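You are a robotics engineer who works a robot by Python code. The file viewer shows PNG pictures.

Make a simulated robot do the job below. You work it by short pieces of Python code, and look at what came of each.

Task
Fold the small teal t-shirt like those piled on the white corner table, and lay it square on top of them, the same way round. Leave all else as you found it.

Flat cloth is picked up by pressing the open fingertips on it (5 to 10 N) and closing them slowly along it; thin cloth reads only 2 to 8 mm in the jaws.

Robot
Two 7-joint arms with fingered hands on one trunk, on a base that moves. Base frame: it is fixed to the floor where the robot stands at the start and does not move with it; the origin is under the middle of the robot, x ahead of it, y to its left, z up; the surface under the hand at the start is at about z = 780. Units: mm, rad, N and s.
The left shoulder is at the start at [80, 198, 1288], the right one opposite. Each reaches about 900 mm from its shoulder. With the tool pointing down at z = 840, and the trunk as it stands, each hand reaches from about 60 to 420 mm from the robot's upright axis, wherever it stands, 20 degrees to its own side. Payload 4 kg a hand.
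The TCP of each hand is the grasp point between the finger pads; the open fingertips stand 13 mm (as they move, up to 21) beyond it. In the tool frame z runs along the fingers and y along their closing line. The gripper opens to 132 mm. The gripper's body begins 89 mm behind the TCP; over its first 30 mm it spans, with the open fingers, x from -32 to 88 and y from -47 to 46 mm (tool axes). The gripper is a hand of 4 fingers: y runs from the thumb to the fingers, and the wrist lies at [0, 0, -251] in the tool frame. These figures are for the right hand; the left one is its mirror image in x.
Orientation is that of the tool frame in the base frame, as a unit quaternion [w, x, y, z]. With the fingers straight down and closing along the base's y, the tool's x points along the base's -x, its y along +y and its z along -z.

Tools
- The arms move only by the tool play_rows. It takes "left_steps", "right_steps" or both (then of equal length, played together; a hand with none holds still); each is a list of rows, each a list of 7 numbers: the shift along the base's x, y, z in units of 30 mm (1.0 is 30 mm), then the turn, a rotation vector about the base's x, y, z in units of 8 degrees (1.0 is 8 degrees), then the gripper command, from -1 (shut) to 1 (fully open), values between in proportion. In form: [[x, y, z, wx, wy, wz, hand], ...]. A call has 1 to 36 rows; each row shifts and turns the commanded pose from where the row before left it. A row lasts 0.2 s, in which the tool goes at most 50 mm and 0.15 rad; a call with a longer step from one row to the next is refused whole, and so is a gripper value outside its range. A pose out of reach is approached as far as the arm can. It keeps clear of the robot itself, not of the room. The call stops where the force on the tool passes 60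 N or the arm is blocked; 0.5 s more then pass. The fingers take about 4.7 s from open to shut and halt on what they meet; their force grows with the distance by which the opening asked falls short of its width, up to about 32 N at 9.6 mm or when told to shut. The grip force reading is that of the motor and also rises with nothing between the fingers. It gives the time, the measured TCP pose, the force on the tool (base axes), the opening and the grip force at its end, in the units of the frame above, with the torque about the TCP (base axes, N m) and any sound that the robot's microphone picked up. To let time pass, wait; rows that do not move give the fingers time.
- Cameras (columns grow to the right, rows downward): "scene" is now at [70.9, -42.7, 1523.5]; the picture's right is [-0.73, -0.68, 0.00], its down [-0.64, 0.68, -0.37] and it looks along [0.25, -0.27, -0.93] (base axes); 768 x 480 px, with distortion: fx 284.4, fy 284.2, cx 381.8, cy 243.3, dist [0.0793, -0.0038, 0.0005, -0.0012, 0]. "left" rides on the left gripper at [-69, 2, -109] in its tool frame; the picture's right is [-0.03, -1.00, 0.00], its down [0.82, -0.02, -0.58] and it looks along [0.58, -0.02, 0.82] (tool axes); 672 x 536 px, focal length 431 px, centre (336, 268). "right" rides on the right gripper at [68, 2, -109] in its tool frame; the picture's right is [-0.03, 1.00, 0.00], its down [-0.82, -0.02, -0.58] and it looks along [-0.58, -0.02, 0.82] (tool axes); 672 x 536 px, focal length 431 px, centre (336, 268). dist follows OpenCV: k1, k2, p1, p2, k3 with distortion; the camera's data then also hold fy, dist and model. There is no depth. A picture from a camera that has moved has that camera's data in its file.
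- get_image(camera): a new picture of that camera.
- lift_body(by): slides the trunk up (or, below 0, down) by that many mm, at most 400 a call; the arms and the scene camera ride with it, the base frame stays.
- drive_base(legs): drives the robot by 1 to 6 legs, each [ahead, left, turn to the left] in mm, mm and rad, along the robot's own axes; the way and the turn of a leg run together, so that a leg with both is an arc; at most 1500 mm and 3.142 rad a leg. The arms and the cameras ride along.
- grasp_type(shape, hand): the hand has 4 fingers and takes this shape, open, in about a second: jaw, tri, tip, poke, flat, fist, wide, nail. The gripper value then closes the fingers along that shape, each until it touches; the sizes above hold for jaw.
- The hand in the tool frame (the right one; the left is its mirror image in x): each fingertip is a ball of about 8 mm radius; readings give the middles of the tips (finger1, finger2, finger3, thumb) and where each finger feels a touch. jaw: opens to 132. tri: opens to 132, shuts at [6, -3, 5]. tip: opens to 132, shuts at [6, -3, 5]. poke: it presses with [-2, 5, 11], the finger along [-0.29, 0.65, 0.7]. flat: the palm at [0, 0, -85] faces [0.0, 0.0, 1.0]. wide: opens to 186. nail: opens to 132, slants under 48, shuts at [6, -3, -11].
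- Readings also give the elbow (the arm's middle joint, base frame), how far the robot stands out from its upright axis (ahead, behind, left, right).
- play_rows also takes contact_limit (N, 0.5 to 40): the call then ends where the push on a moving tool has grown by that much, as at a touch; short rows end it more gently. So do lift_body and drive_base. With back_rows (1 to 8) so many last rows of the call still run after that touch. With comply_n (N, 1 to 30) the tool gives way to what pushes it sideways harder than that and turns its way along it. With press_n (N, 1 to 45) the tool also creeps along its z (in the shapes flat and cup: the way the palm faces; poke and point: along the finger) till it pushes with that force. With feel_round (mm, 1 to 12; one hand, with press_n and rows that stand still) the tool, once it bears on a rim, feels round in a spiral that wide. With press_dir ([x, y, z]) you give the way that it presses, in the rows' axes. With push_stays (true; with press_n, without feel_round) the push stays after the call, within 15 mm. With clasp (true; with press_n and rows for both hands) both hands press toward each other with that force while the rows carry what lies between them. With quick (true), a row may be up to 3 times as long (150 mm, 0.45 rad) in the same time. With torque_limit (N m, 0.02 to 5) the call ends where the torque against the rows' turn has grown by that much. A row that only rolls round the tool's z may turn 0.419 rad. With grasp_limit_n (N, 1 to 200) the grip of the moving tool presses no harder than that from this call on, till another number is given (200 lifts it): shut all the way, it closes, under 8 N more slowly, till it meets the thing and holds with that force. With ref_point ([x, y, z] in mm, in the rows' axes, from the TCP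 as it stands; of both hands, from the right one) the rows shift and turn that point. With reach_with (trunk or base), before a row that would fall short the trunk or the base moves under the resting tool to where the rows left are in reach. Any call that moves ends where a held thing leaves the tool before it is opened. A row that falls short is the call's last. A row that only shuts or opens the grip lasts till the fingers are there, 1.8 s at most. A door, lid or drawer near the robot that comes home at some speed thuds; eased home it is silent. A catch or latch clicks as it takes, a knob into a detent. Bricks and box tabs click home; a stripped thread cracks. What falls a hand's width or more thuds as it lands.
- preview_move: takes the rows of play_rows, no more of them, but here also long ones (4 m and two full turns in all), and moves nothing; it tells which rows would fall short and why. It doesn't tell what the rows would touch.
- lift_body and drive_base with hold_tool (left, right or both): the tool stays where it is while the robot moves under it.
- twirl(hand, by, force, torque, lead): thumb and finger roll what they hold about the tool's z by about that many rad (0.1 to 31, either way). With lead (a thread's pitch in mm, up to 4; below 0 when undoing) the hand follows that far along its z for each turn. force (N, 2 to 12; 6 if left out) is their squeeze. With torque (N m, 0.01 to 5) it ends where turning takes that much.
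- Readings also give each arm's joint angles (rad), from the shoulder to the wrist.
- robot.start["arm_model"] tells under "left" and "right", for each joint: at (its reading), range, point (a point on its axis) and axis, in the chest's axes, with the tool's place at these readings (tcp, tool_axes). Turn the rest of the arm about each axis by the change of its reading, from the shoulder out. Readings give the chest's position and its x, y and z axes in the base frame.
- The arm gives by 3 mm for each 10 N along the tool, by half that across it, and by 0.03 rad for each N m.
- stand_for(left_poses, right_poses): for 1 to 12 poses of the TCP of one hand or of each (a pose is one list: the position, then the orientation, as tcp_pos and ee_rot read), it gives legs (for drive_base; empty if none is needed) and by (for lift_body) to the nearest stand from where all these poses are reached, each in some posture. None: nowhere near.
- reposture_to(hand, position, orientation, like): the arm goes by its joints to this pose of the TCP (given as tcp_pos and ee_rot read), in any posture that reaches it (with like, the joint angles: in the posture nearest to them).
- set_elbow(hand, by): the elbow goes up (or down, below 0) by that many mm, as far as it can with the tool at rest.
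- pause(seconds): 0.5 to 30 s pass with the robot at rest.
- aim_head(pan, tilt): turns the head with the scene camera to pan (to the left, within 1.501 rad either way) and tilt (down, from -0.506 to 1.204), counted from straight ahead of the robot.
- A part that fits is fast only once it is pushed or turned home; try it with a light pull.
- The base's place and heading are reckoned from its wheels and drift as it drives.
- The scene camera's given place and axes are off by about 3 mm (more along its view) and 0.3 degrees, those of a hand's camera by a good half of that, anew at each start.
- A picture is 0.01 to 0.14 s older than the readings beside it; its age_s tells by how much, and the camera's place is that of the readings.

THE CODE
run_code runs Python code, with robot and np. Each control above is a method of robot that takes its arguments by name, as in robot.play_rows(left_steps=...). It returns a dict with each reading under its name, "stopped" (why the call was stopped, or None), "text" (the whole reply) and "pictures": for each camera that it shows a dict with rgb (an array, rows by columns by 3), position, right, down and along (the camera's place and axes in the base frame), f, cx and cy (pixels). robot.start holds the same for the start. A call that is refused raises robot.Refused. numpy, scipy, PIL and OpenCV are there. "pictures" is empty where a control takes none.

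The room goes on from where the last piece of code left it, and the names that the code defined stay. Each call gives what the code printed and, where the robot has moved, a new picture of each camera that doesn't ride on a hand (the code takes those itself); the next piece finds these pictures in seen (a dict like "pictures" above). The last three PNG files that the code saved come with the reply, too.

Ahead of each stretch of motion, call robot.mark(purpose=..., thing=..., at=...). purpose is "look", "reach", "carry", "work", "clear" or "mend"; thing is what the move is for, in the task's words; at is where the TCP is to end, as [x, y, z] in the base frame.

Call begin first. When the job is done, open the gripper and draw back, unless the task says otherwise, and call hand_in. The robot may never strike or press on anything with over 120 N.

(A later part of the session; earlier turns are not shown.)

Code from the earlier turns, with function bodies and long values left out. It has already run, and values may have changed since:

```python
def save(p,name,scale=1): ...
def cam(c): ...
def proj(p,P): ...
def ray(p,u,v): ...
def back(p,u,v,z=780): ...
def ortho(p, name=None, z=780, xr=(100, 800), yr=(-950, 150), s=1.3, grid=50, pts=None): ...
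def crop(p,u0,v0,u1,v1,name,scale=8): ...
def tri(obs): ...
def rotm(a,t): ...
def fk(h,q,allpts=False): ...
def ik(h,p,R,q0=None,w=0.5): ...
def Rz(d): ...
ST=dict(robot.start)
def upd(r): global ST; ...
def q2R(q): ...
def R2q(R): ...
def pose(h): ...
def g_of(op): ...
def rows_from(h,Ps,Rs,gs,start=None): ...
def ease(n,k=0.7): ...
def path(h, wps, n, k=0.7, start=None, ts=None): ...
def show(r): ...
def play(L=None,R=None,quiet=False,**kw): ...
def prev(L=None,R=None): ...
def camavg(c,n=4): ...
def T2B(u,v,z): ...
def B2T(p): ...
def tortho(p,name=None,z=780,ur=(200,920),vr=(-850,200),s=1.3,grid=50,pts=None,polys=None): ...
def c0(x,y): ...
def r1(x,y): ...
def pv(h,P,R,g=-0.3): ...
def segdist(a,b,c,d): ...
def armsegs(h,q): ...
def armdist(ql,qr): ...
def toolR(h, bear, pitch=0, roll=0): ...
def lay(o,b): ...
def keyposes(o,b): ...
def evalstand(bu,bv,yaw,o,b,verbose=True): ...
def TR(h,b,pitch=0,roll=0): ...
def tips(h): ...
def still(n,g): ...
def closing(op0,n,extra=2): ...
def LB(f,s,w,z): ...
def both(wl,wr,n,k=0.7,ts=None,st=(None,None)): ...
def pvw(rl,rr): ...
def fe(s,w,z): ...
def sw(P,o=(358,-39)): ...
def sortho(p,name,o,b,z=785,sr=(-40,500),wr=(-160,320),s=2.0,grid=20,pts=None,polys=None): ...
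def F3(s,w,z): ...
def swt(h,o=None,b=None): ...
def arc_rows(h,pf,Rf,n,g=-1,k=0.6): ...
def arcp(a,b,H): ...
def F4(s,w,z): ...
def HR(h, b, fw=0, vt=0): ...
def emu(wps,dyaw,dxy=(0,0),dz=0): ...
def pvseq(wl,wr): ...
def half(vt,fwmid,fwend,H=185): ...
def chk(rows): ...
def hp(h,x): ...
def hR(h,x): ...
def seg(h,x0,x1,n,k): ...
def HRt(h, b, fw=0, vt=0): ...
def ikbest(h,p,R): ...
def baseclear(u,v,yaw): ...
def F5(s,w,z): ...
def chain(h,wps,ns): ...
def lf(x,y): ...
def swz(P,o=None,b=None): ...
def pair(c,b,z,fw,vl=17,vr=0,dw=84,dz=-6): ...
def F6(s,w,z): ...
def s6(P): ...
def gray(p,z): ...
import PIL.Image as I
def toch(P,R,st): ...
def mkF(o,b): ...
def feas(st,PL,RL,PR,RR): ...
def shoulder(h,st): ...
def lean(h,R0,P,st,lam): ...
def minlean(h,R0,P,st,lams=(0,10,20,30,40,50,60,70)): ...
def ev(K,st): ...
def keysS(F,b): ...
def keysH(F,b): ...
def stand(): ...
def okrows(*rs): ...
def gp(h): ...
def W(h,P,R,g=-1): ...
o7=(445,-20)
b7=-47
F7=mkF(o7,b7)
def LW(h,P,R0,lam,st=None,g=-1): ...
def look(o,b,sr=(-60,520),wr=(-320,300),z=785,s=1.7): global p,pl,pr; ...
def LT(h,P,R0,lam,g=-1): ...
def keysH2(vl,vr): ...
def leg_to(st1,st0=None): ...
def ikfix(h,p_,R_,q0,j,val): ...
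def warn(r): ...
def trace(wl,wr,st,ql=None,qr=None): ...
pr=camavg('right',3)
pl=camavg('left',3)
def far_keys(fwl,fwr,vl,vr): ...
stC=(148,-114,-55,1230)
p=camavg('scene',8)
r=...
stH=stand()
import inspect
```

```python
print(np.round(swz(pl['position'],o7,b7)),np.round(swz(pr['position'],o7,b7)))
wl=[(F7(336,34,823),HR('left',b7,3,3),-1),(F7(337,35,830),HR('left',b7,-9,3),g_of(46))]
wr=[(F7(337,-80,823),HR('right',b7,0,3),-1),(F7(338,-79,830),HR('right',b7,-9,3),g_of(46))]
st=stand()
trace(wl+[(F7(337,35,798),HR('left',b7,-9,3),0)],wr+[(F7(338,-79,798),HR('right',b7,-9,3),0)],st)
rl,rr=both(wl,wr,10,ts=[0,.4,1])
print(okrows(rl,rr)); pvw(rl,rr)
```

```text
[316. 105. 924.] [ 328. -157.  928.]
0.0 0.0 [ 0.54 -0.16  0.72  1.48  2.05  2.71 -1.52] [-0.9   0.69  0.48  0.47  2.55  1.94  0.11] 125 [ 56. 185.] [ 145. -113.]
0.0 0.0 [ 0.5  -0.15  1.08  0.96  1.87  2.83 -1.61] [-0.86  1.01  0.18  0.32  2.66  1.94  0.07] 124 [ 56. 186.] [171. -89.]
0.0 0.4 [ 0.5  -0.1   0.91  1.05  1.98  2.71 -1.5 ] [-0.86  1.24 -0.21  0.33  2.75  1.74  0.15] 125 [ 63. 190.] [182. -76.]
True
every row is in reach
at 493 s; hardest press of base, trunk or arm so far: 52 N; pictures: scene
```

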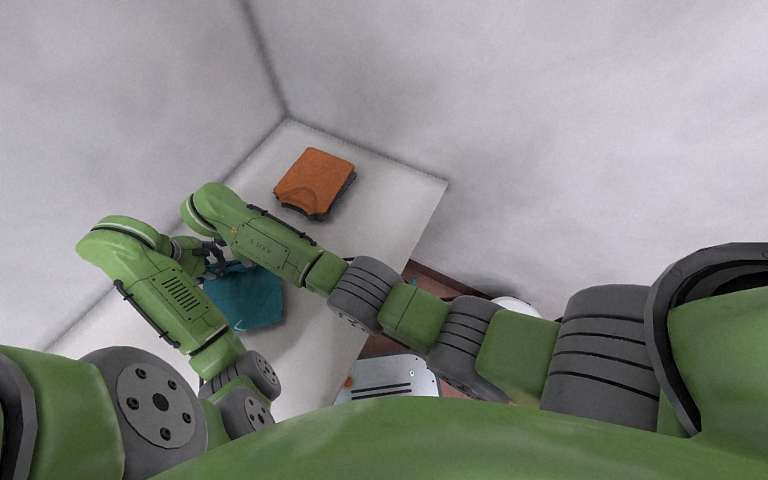

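```python
for h in ('left','right'): print([np.round(j['range'],2).tolist() for j in robot.start['arm_model'][h]['joints']] if 'joints' in robot.start['arm_model'][h] else robot.start['arm_model'][h].keys())
for cz in (1254,1230,1210):
    st=stand()[:3]+(cz,)
    print(cz)
    trace([(F7(343,29,823),HR('left',b7,15,3))]+wl+[(F7(337,35,790),HR('left',b7,-9,3),0)],[(F7(346,-84,823),HR('right',b7,9,3))]+wr+[(F7(338,-79,790),HR('right',b7,-9,3),0)],st)
print(ST['left_elbow'] if 'left_elbow' in ST else [k for k in ST])
```

```text
dict_keys(['at', 'range', 'point', 'axis', 'slides', 'tcp', 'tool_axes'])
dict_keys(['at', 'range', 'point', 'axis', 'slides', 'tcp', 'tool_axes'])
1254
0.0 0.0 [ 0.58 -0.15  0.45  1.82  2.37  2.43 -1.3 ] [-0.93  0.52  0.59  0.59  2.47  1.89  0.17] 124 [ 57. 185.] [ 128. -129.]
0.0 0.0 [ 0.54 -0.16  0.73  1.48  2.06  2.71 -1.52] [-0.9   0.69  0.48  0.46  2.55  1.94  0.11] 125 [ 55. 185.] [ 145. -113.]
0.0 0.0 [ 0.5  -0.15  1.09  0.96  1.87  2.83 -1.61] [-0.86  1.01  0.18  0.32  2.66  1.94  0.07] 124 [ 56. 186.] [171. -89.]
0.0 2.4 [ 0.5  -0.09  0.87  1.06  2.01  2.67 -1.47] [-0.86  1.23 -0.21  0.33  2.76  1.72  0.16] 126 [ 64. 191.] [182. -77.]
1230
0.0 0.0 [ 0.58 -0.17  0.54  1.8   2.28  2.55 -1.38] [-0.93  0.51  0.65  0.59  2.43  1.96  0.12] 124 [ 55. 183.] [ 127. -130.]
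0.0 0.0 [ 0.54 -0.22  0.9   1.39  1.98  2.79 -1.59] [-0.9   0.67  0.54  0.47  2.51  2.03  0.07] 125 [ 47. 180.] [ 143. -114.]
0.0 0.0 [ 0.5  -0.2   1.28  0.82  1.87  2.83 -1.61] [-0.86  0.96  0.29  0.32  2.61  2.03  0.03] 124 [ 48. 182.] [168. -93.]
0.0 0.0 [ 0.5  -0.16  1.07  0.94  1.99  2.7  -1.49] [-0.86  1.07  0.06  0.32  2.69  1.86  0.1 ] 124 [ 55. 186.] [175. -85.]
1210
0.0 0.0 [ 0.58 -0.2   0.66  1.76  2.21  2.65 -1.45] [-0.93  0.51  0.7   0.59  2.4   2.02  0.09] 124 [ 50. 180.] [ 127. -130.]
0.0 0.0 [ 0.54 -0.28  1.07  1.3   1.95  2.83 -1.62] [-0.9   0.67  0.59  0.46  2.47  2.09  0.04] 125 [ 39. 175.] [ 143. -115.]
0.0 0.0 [ 0.5  -0.23  1.42  0.7   1.87  2.83 -1.61] [-0.86  0.93  0.36  0.32  2.57  2.11 -0.  ] 124 [ 44. 180.] [167. -94.]
0.0 0.0 [ 0.5  -0.2   1.22  0.83  1.98  2.71 -1.5 ] [-0.86  0.99  0.19  0.33  2.64  1.96  0.07] 124 [ 49. 183.] [170. -90.]
[369.0, -193.0, 939.0]
at 493 s; hardest press of base, trunk or arm so far: 52 N; pictures: none, as the robot has not moved
```

```python
for h in ('left','right'): print(np.round(robot.start['arm_model'][h]['range'],2).tolist())
wl2=wl+[(F7(337,35,788),HR('left',b7,-9,3),g_of(46))]; wr2=wr+[(F7(338,-79,788),HR('right',b7,-9,3),g_of(46))]
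rl2,rr2=both(wl2,wr2,16,ts=[0,.3,.65,1]); pvw(rl2,rr2)
```

```text
[[-1.87, 1.87], [-1.15, 2.16], [-0.45, 1.66], [0.03, 2.57], [-2.86, 2.86], [-2.86, 2.86], [-3.0, 3.0]]
[[-1.87, 1.87], [-1.15, 2.16], [-0.45, 1.66], [0.03, 2.57], [-2.86, 2.86], [-2.86, 2.86], [-3.0, 3.0]]
every row is in reach
at 493 s; hardest press of base, trunk or arm so far: 52 N; pictures: scene
```

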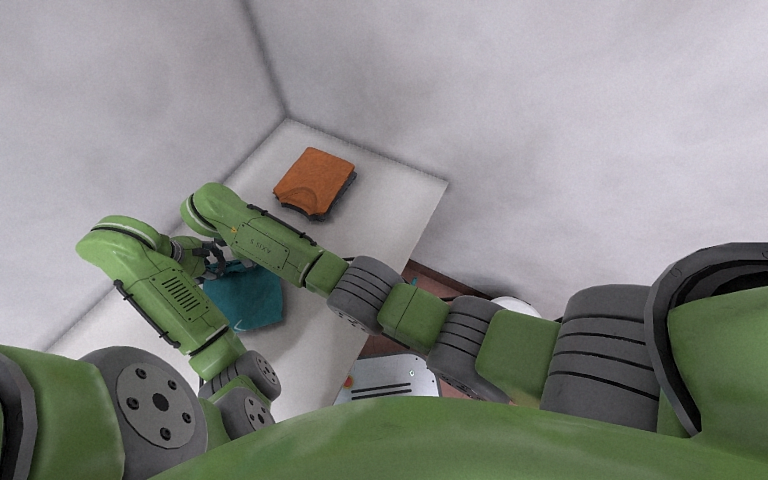

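```python
robot.mark(purpose='reach',thing='small teal t-shirt',at=F7(337,-22,800).tolist())
r=play(rl,rr); warn(r)
look(o7,b7,sr=(100,460),wr=(-200,150),z=790,s=2.6)
for h in ('left','right'):
    print(h,swz(pose(h)[0],o7,b7)); print(swt(h,o7,b7))
a=sortho(pl,'sl.png',o7,b7,z=790,sr=(250,420),wr=(-100,100),s=4,grid=20)
b=sortho(pr,'sr.png',o7,b7,z=790,sr=(250,420),wr=(-150,50),s=4,grid=20)
I.fromarray(np.hstack([np.array(I.open('sl.png')),np.array(I.open('sr.png'))])).save('slr.png')
import os; os.remove('sl.png'); os.remove('sr.png'); print(stand())
```

```text
stopped: None clock 495.9
left [ 609.8 -420.5  830.3] [-0.044 -0.241  0.967  0.07 ] F [-0.7, 1.8, -0.9] open 44.5 gf 0.1 q [0.496, -0.157, 1.054, 1.007, 1.822, 2.882, -1.655]
right [ 509.5 -473.   829.7] [ 0.006 -0.236  0.968  0.083] F [1.6, -0.7, -0.4] open 44.5 gf 0.1 q [-0.859, 0.949, 0.222, 0.36, 2.635, 1.976, 0.059]
[]
left [338.  33. 830.]
[[306.4  49.8 830.2]
 [306.5  14.  829.9]
 [367.8  14.7 820.8]
 [367.7  50.2 819.4]]
right [338. -81. 830.]
[[306.4 -98.6 829.4]
 [306.7 -62.5 830.7]
 [367.4 -62.5 819.5]
 [366.7 -98.  817.4]]
(144.57400671530917, -111.60643611495595, -55.80406237573517, 1257.1)
at 496 s; hardest press of base, trunk or arm so far: 52 N; pictures: scene, hands.png, so.png, slr.png
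```

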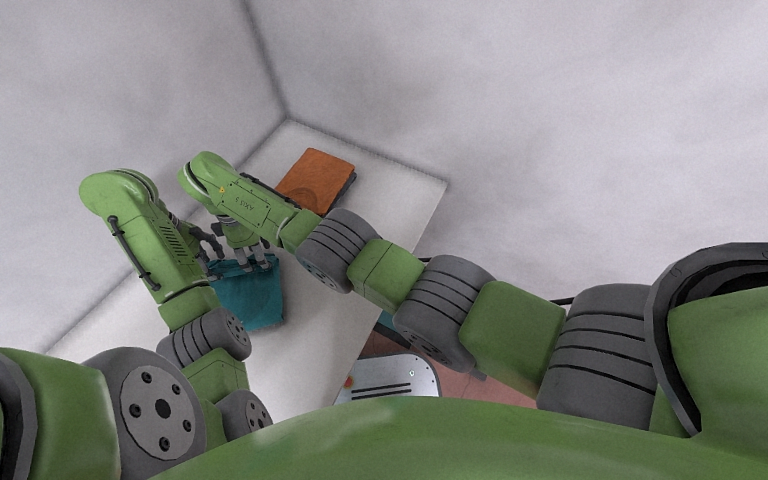

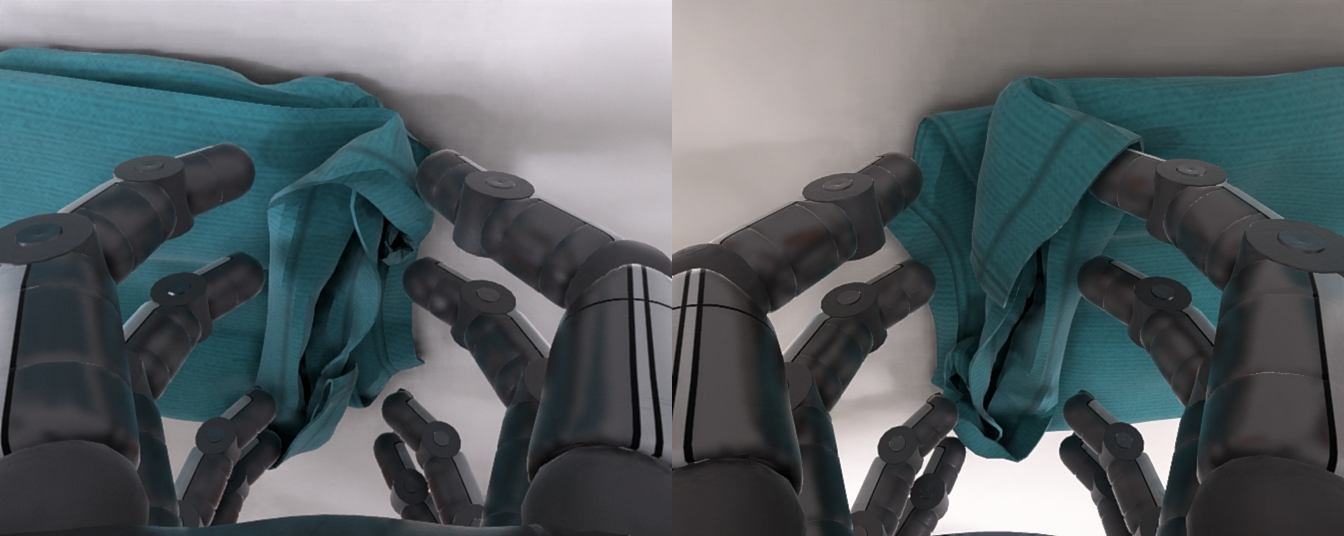

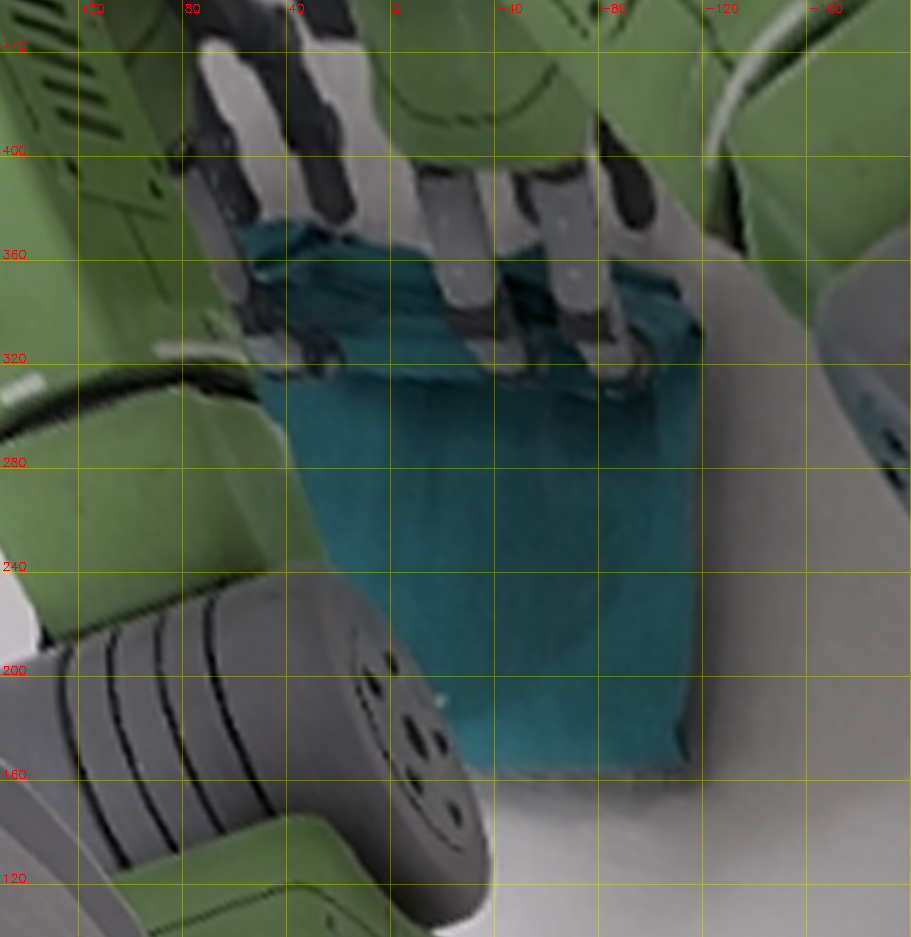

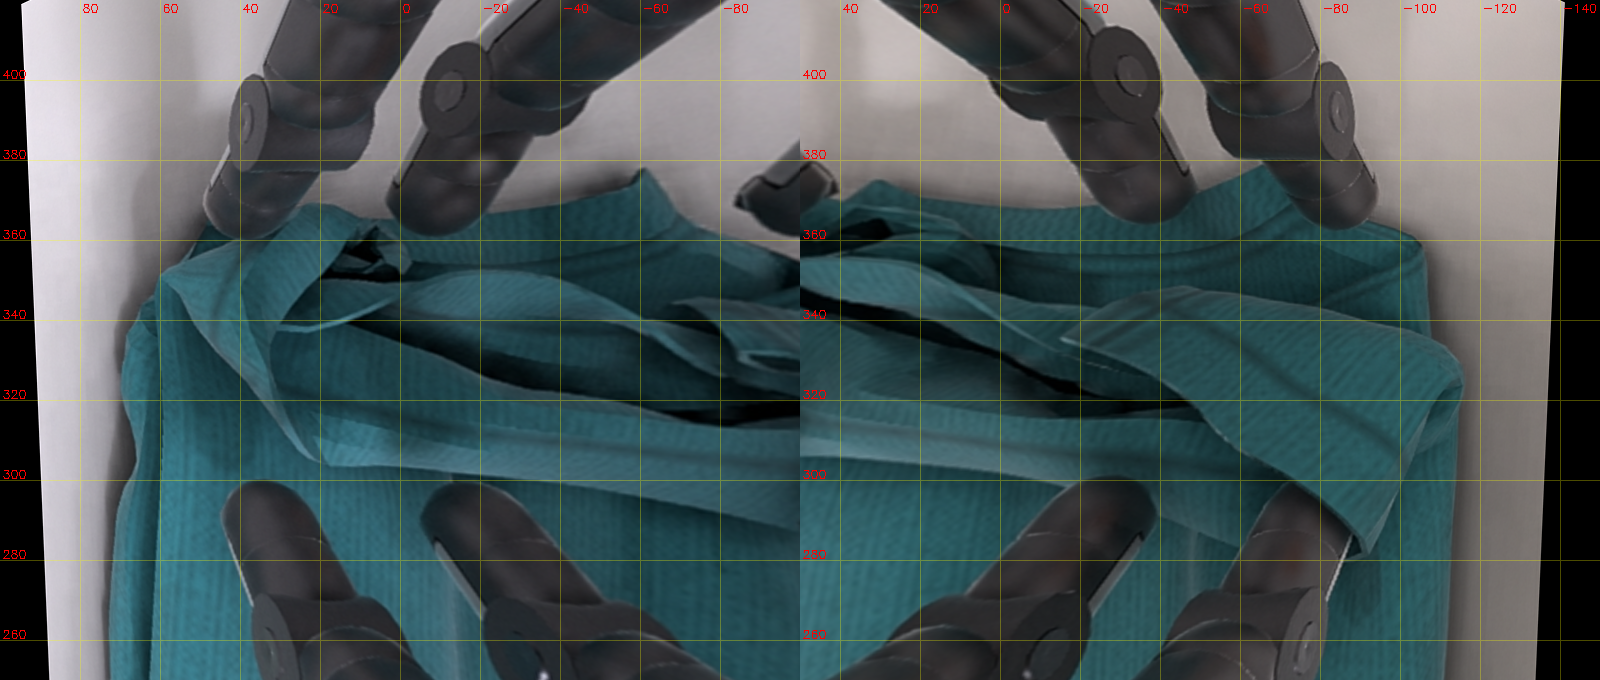

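```python
I.fromarray(pl['rgb'][40:500,180:500].astype(np.uint8)).resize((800,1150),I.LANCZOS).save('cl.png')
I.fromarray(pr['rgb'][40:500,180:500].astype(np.uint8)).resize((800,1150),I.LANCZOS).save('cr.png')
```

```text
at 496 s; hardest press of base, trunk or arm so far: 52 N; pictures: cl.png, cr.png
```

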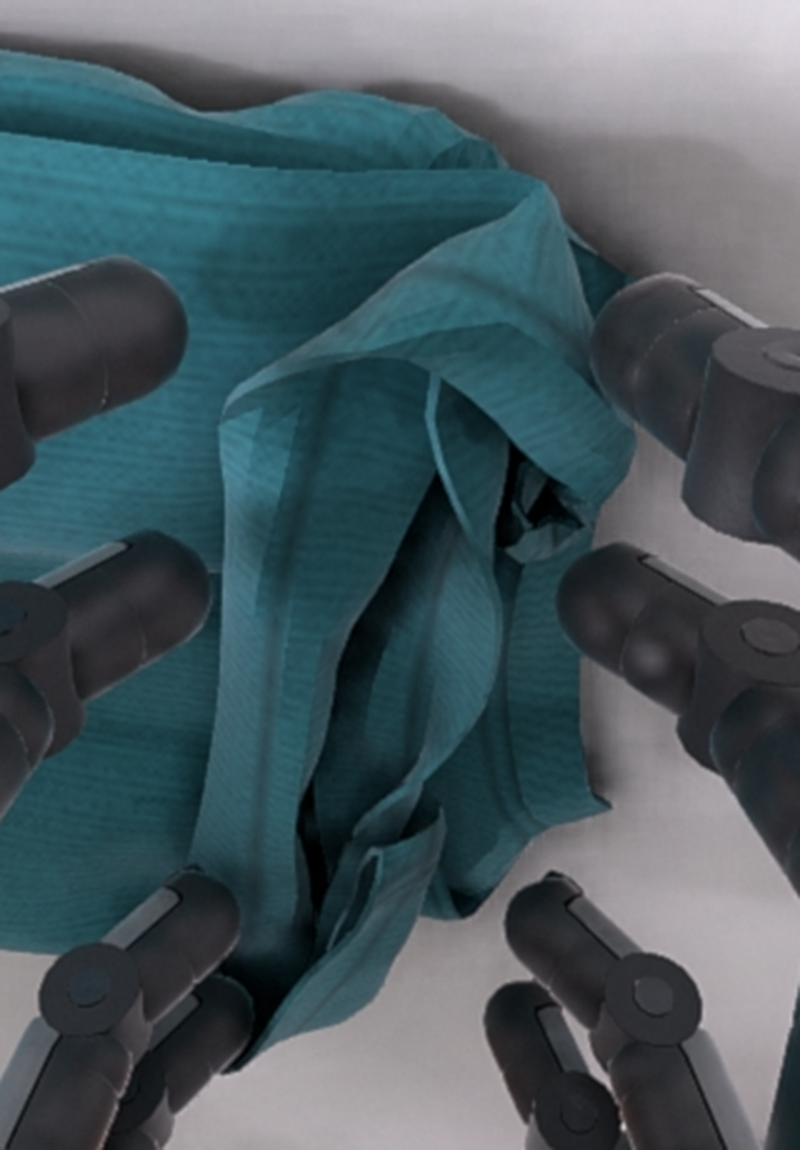

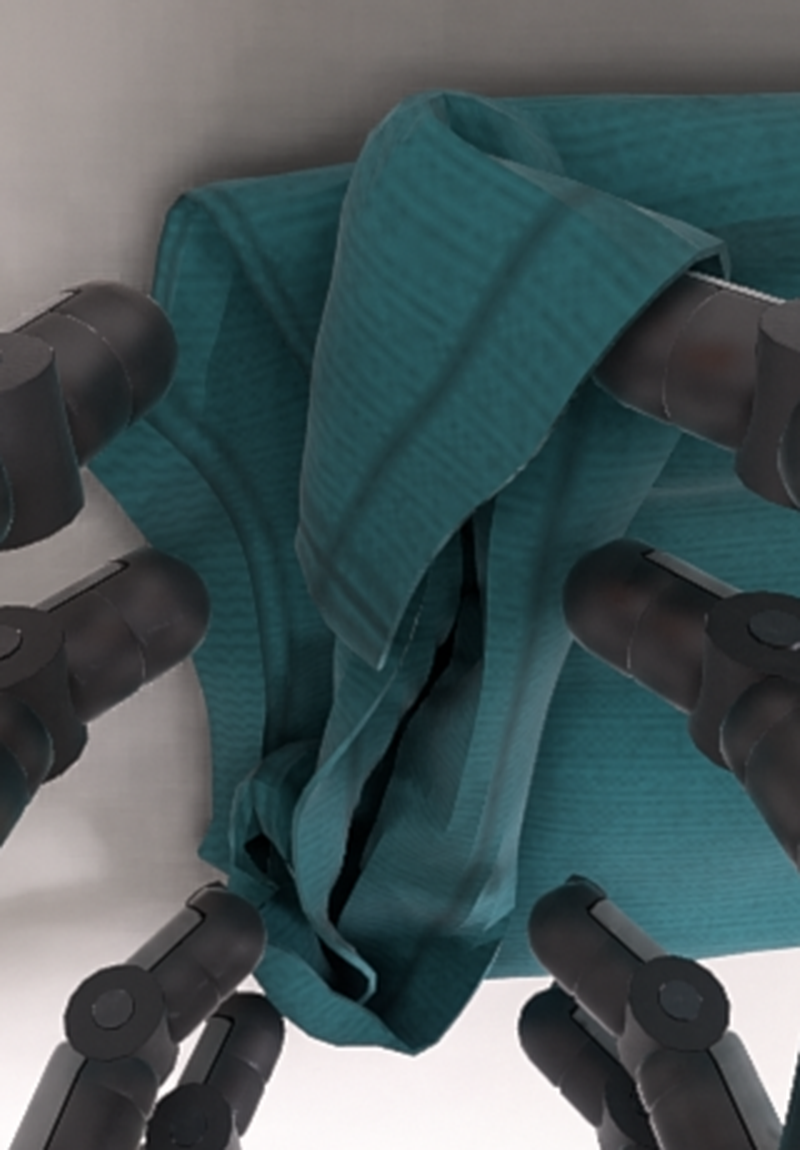

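```python
def c2(x,y): return (180+x/2.5,40+y/2.5)
for nm,a,b in [('curl left end',(222,420),(510,918)),('flap corner',(440,810),(380,667)),('collar tip R',(610,806),(90,465)),('small loop',(432,372),(372,995))]:
    X,e=tri([(pl,*c2(*a)),(pr,*c2(*b))]); print(nm,swz(X,o7,b7),e)
# plane sweep for height of top layer
res=[]
for z in range(786,835,2):
    A=sortho(pl,None,o7,b7,z=z,sr=(240,380),wr=(-110,60),s=3); B=sortho(pr,None,o7,b7,z=z,sr=(240,380),wr=(-110,60),s=3)
    res.append((z,A,B))
I.fromarray(np.vstack([np.hstack([r_[1],r_[2]]) for r_ in res if r_[0] in (800,812,822)]).astype(np.uint8)).save('sweep.png')
```

```text
curl left end [314.  34. 815.] [array([ 2.4, -0.1]), array([1.6, 0.2])]
flap corner [342. -39. 815.] [array([-8.9, -0.4]), array([-9.9,  0.9])]
collar tip R [379. -64. 787.] [array([0.4, 0.1]), array([ 0.5, -0.1])]
small loop [342.  46. 819.] [array([3.8, 0.2]), array([ 2.3, -0.2])]
at 496 s; hardest press of base, trunk or arm so far: 52 N; pictures: sweep.png
```

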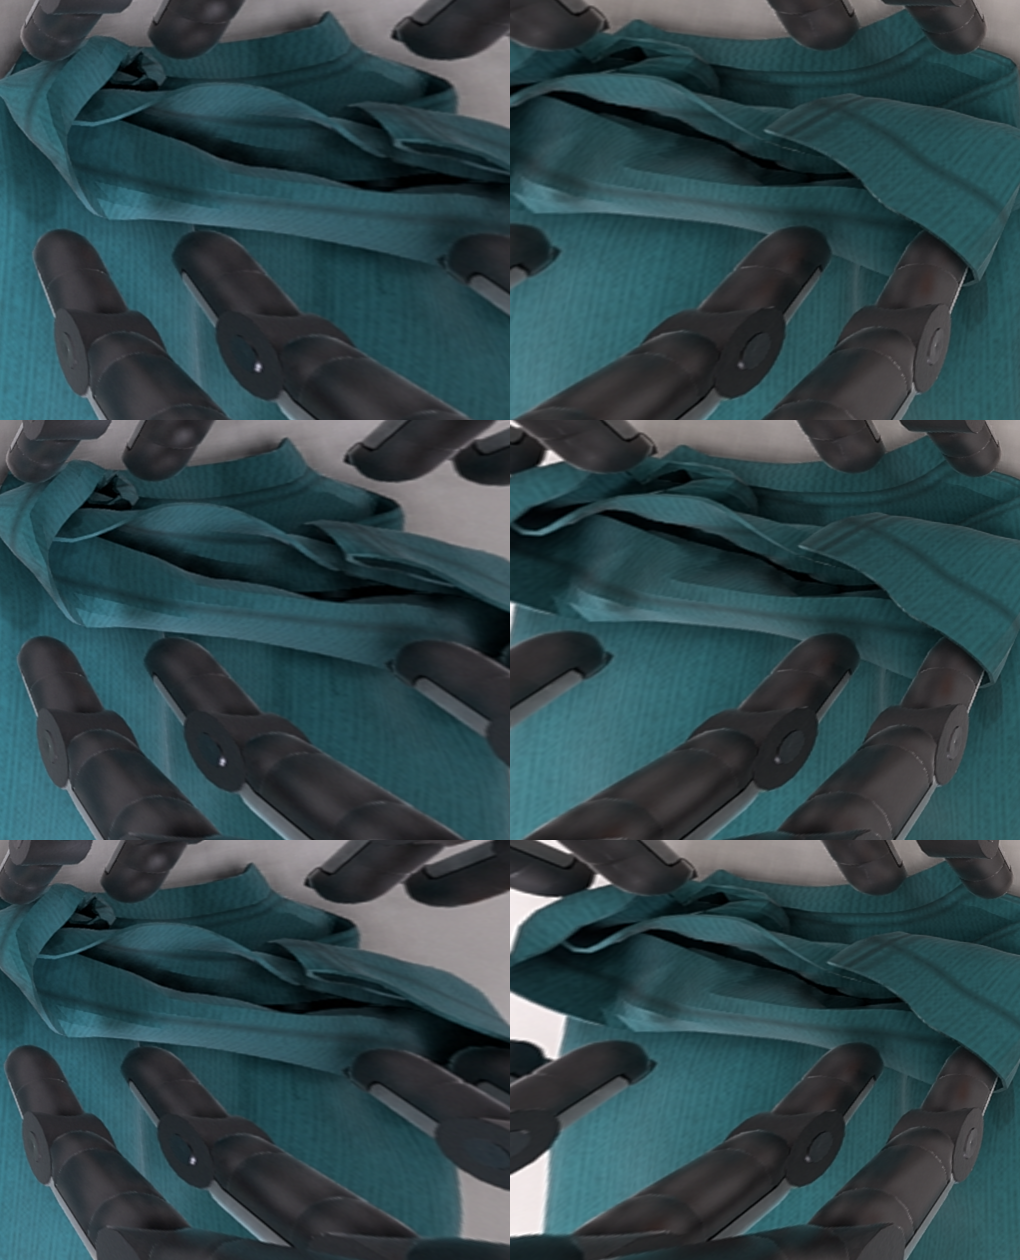

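```python
g=g_of(46)
wl=[(F7(331,35,814),HR('left',b7,-9,3),g),(F7(362,35,815),HR('left',b7,-4,3),g),(F7(396,35,817),HR('left',b7,3,3),g),(F7(385,35,845),HR('left',b7,3,3),g),(F7(345,35,842),HR('left',b7,-6,3),g)]
wr=[(F7(331,-79,814),HR('right',b7,-9,3),g),(F7(362,-79,815),HR('right',b7,-4,3),g),(F7(396,-79,817),HR('right',b7,3,3),g),(F7(385,-79,845),HR('right',b7,3,3),g),(F7(345,-79,842),HR('right',b7,-6,3),g)]
trace(wl,wr,stand())
rl,rr=both(wl[:3],wr[:3],14,ts=[0,.28,.62,1]); print(okrows(rl,rr)); pvw(rl,rr)
```

```text
0.0 0.0 [ 0.5  -0.14  0.96  1.06  1.89  2.81 -1.6 ] [-0.86  0.98  0.14  0.35  2.67  1.91  0.09] 124 [ 58. 188.] [169. -90.]
0.0 0.0 [ 0.5  -0.04  0.8   1.16  2.03  2.69 -1.47] [-0.85  1.11  0.    0.34  2.68  1.76  0.15] 124 [ 73. 196.] [177. -83.]
0.0 0.0 [ 0.49  0.03  0.68  1.25  2.23  2.5  -1.3 ] [-0.85  1.17 -0.08  0.34  2.67  1.62  0.21] 124 [ 83. 201.] [180. -80.]
0.0 0.0 [ 0.5  -0.05  0.83  1.23  2.13  2.63 -1.41] [-0.86  0.94  0.18  0.5   2.55  1.87  0.11] 124 [ 72. 195.] [166. -93.]
0.0 0.0 [ 0.5  -0.17  1.1   0.99  1.94  2.78 -1.56] [-0.86  0.93  0.2   0.46  2.58  2.01  0.05] 124 [ 54. 185.] [166. -94.]
True
every row is in reach
at 496 s; hardest press of base, trunk or arm so far: 52 N; pictures: scene
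```

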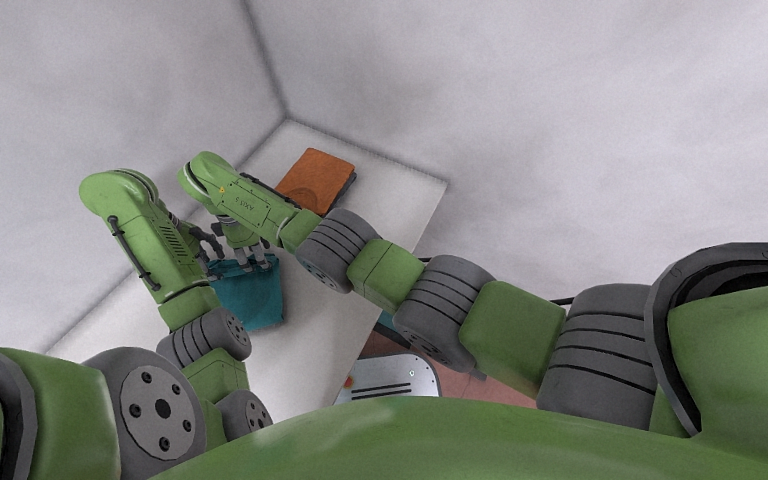

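```python
robot.mark(purpose='work',thing='small teal t-shirt',at=F7(396,-22,817).tolist())
r=play(rl,rr); warn(r)
def lk(z=795,sr=(250,420)):
    look(o7,b7,sr=(100,460),wr=(-200,150),z=790,s=2.6)
    for h in ('left','right'):
        print(h,swz(pose(h)[0],o7,b7)); print(swt(h,o7,b7))
    sortho(pl,'sl.png',o7,b7,z=z,sr=sr,wr=(-120,80),s=4,grid=20)
    sortho(pr,'sr.png',o7,b7,z=z,sr=sr,wr=(-130,70),s=4,grid=20)
    I.fromarray(np.hstack([np.array(I.open('sl.png')),np.array(I.open('sr.png'))])).save('slr.png')
    os.remove('sl.png'); os.remove('sr.png')
lk()
```

```text
stopped: None clock 499.3
left [ 639.3 -470.8  816.6] [-0.019 -0.237  0.971 -0.03 ] F [-0.1, -0.2, 0.2] open 44.9 gf 0.0 q [0.494, 0.052, 0.616, 1.318, 2.185, 2.55, -1.342]
right [ 538.7 -524.8  817. ] [ 0.031 -0.241  0.97  -0.018] F [-0.6, 0.1, -0.5] open 44.5 gf 0.1 q [-0.853, 1.087, 0.031, 0.344, 2.646, 1.663, 0.194]
[]
left [396.  35. 817.]
[[365.4  52.6 810.1]
 [365.4  16.9 809.8]
 [427.2  17.3 813.5]
 [427.6  52.8 812.1]]
right [397. -79. 817.]
[[366.7 -96.9 810.2]
 [366.5 -60.8 811.6]
 [428.2 -60.6 813.2]
 [428.1 -96.2 811. ]]
at 500 s; hardest press of base, trunk or arm so far: 52 N; pictures: scene, hands.png, so.png, slr.png
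```

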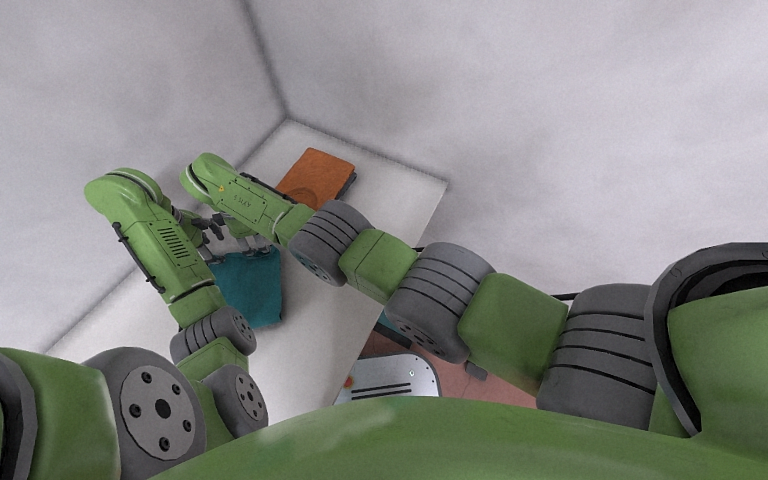

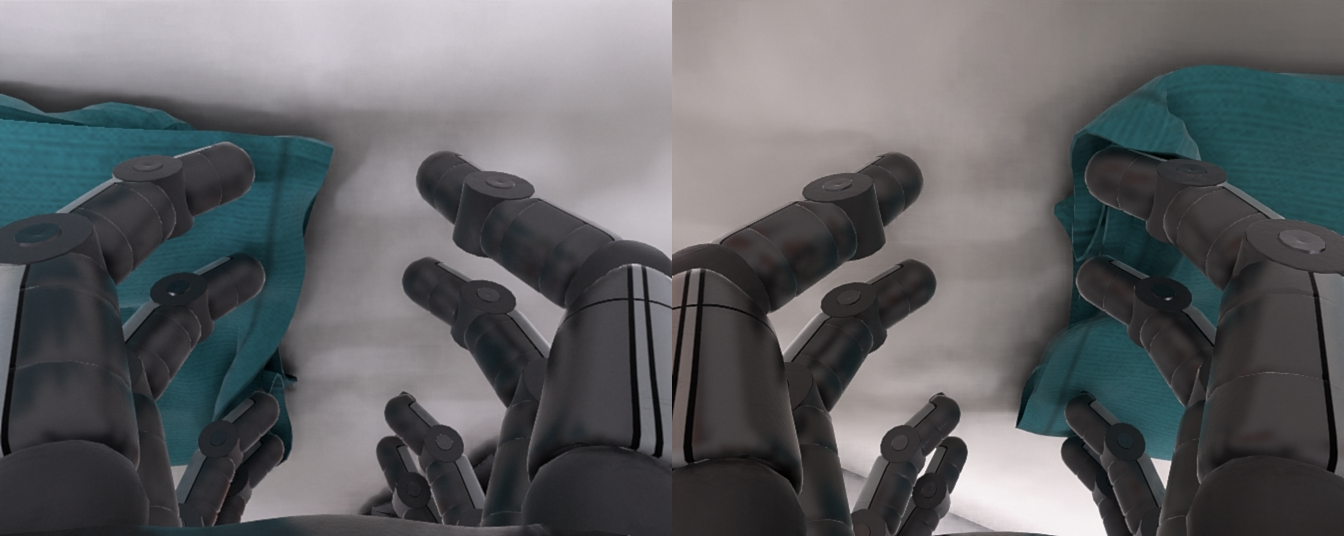

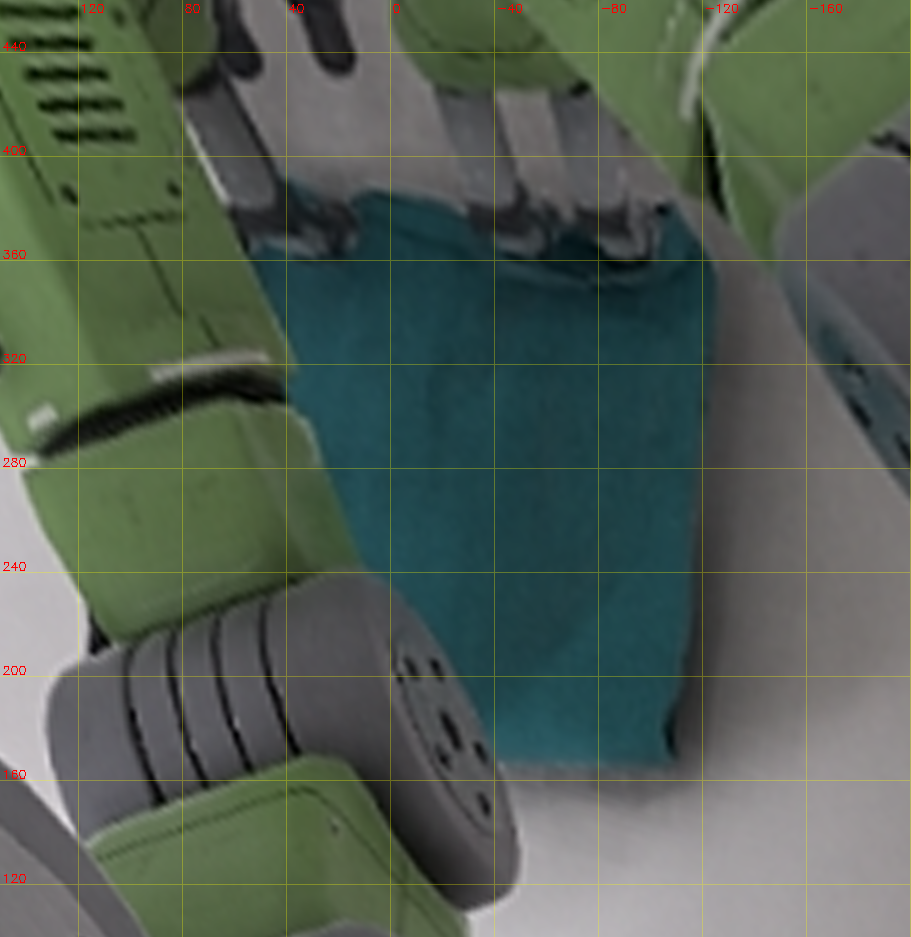

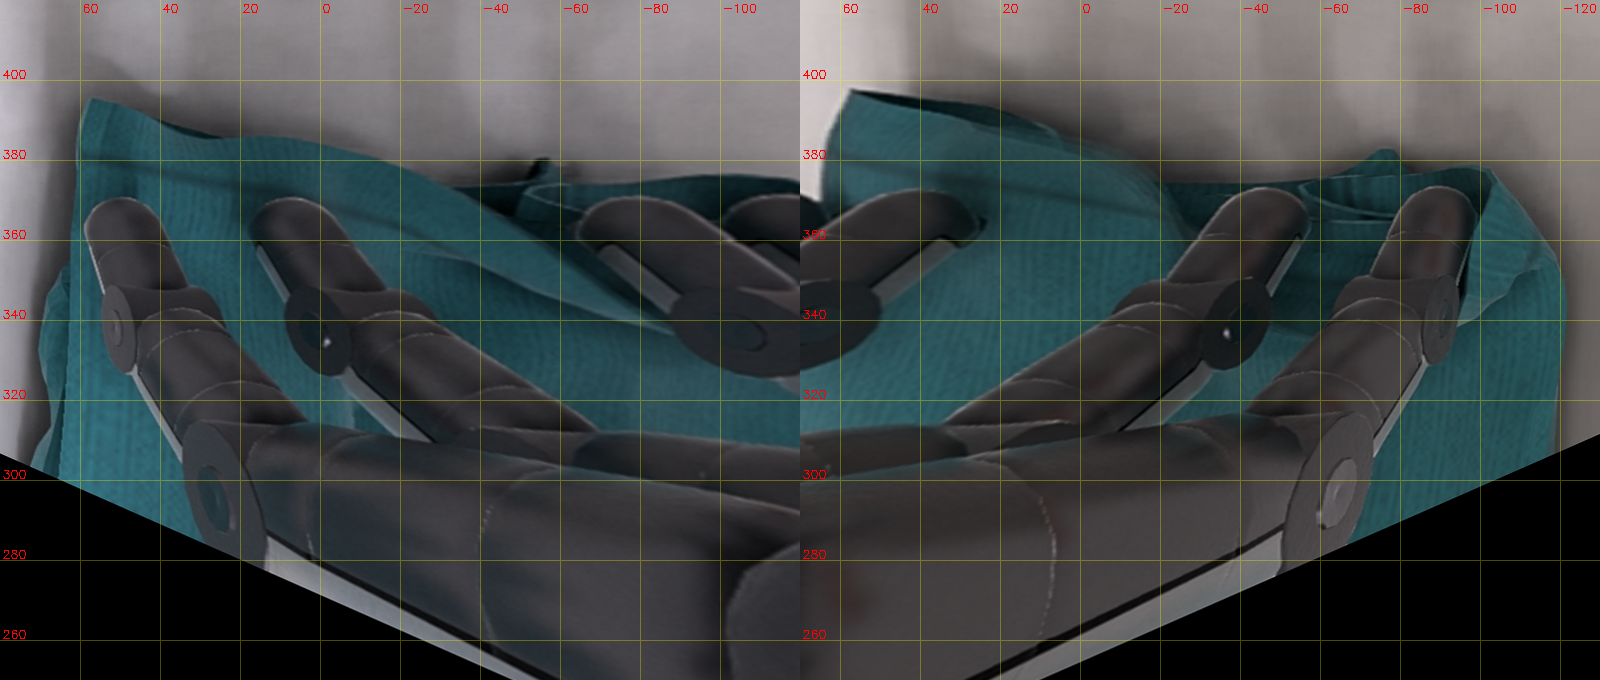

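```python
wl=[(F7(396,35,838),HR('left',b7,3,3),g),(F7(372,35,842),HR('left',b7,0,3),g)]
wr=[(F7(397,-79,842),HR('right',b7,3,3),g),(F7(348,-79,842),HR('right',b7,0,3),g)]
rl,rr=both(wl,wr,8,ts=[0,.4,1]); print(okrows(rl,rr))
robot.mark(purpose='reach',thing='small teal t-shirt',at=F7(348,-79,842).tolist())
r=play(rl,rr); warn(r); lk(z=798,sr=(240,410))
```

```text
True
stopped: None clock 501.7
left [ 628.2 -449.7  842.3] [-0.025 -0.239  0.971 -0.006] F [1.1, 1.6, 1.0] open 44.9 gf 0.1 q [0.504, -0.098, 0.922, 1.173, 2.051, 2.695, -1.475]
right [ 514.8 -481.1  842.1] [ 0.028 -0.24   0.97   0.003] F [0.4, 0.7, 0.1] open 44.9 gf 0.0 q [-0.894, 0.703, 0.461, 0.522, 2.512, 2.009, 0.073]
[]
left [372.  35. 842.]
[[341.3  52.5 837.3]
 [341.3  16.8 837.1]
 [403.2  17.4 837.6]
 [403.5  52.8 836.3]]
right [347. -80. 842.]
[[316.6 -97.7 836.6]
 [316.6 -61.7 838.1]
 [378.3 -61.5 837. ]
 [378.  -97.  834.8]]
at 502 s; hardest press of base, trunk or arm so far: 52 N; pictures: scene, hands.png, so.png, slr.png
```

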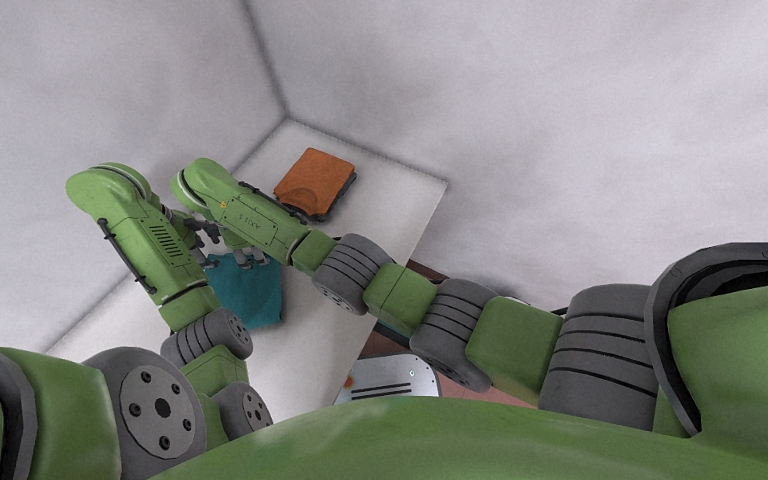

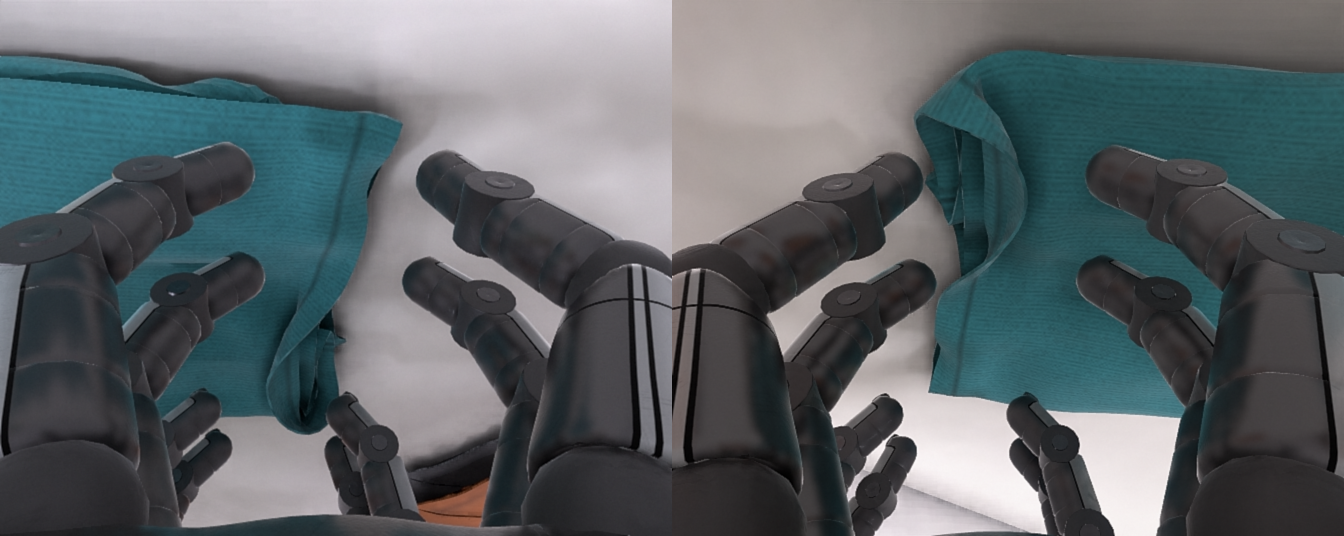

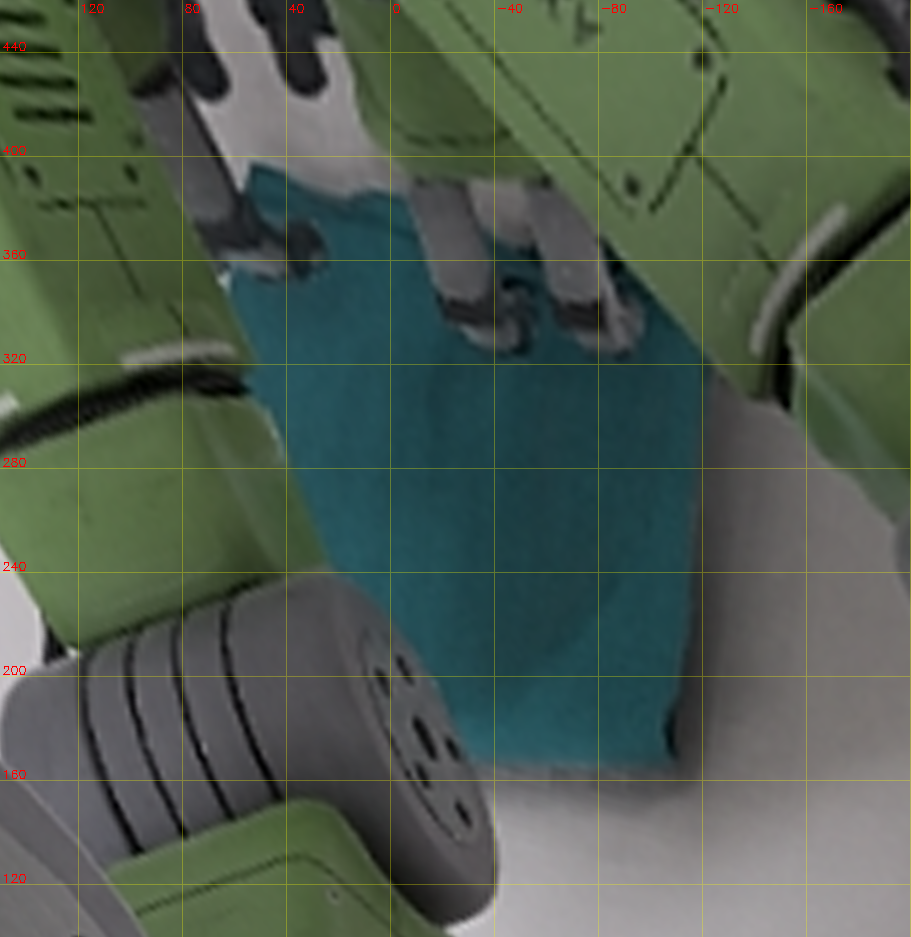

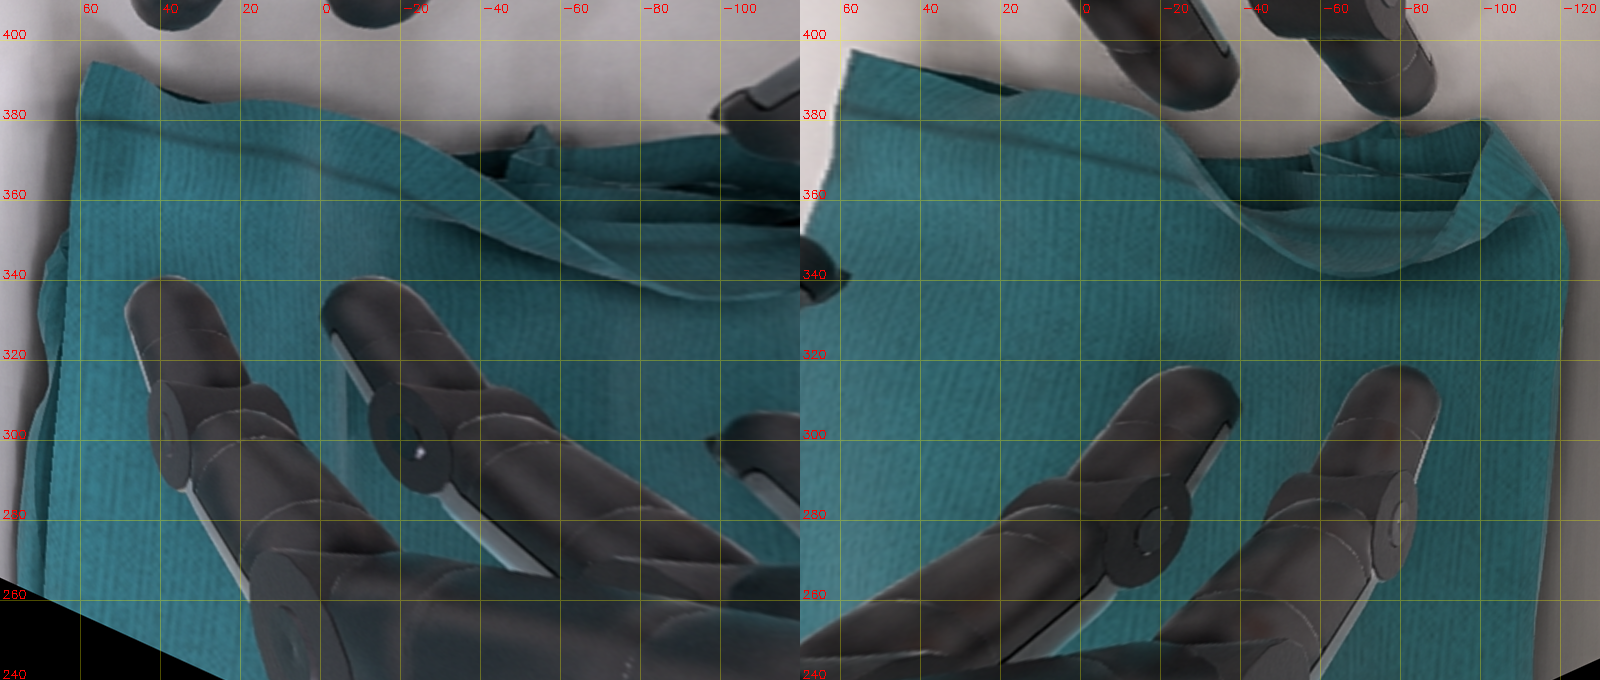

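```python
wl=[(F7(381,37,807.5),HR('left',b7,3,3),g),(F7(367,37,807.5),HR('left',b7,3,3),g),(F7(353,37,807.5),HR('left',b7,3,3),g),(F7(353,37,807.5),HR('left',b7,3,3),g),(F7(353,37,807.5),HR('left',b7,3,3),g)]
wr=[(F7(355,-79,815),HR('right',b7,2,3),g),(F7(380,-79,814),HR('right',b7,4,3),g),(F7(404,-79,813),HR('right',b7,6,3),g),(F7(400,-79,836),HR('right',b7,4,3),g),(F7(372,-79,836),HR('right',b7,2,3),g)]
rl,rr=both(wl,wr,22,k=0.3,ts=[0,.24,.46,.68,.84,1]); print(okrows(rl,rr))
if pvw(rl,rr):
    robot.mark(purpose='work',thing='small teal t-shirt',at=F7(372,-79,836).tolist())
    r=play(rl,rr); warn(r); lk(z=798,sr=(240,410))
```

```text
True
every row is in reach
stopped: None clock 506.5
left [ 620.8 -431.9  807.9] [-0.021 -0.239  0.97  -0.034] F [-0.4, -0.4, 0.6] open 44.9 gf 0.0 q [0.539, -0.157, 0.764, 1.365, 2.218, 2.522, -1.356]
right [ 526.8 -502.5  836.6] [ 0.03  -0.237  0.971 -0.008] F [0.1, -0.8, -0.3] open 44.9 gf 0.0 q [-0.873, 0.833, 0.339, 0.443, 2.559, 1.885, 0.12]
[]
left [353.  37. 808.]
[[322.4  54.2 801.1]
 [322.8  18.8 802.8]
 [384.3  19.1 805.1]
 [384.5  54.6 803.6]]
right [372. -79. 837.]
[[341.1 -96.8 830.4]
 [341.3 -60.8 831.9]
 [403.  -61.  832.2]
 [402.6 -96.6 830. ]]
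at 506 s; hardest press of base, trunk or arm so far: 52 N; pictures: scene, hands.png, so.png, slr.png
```

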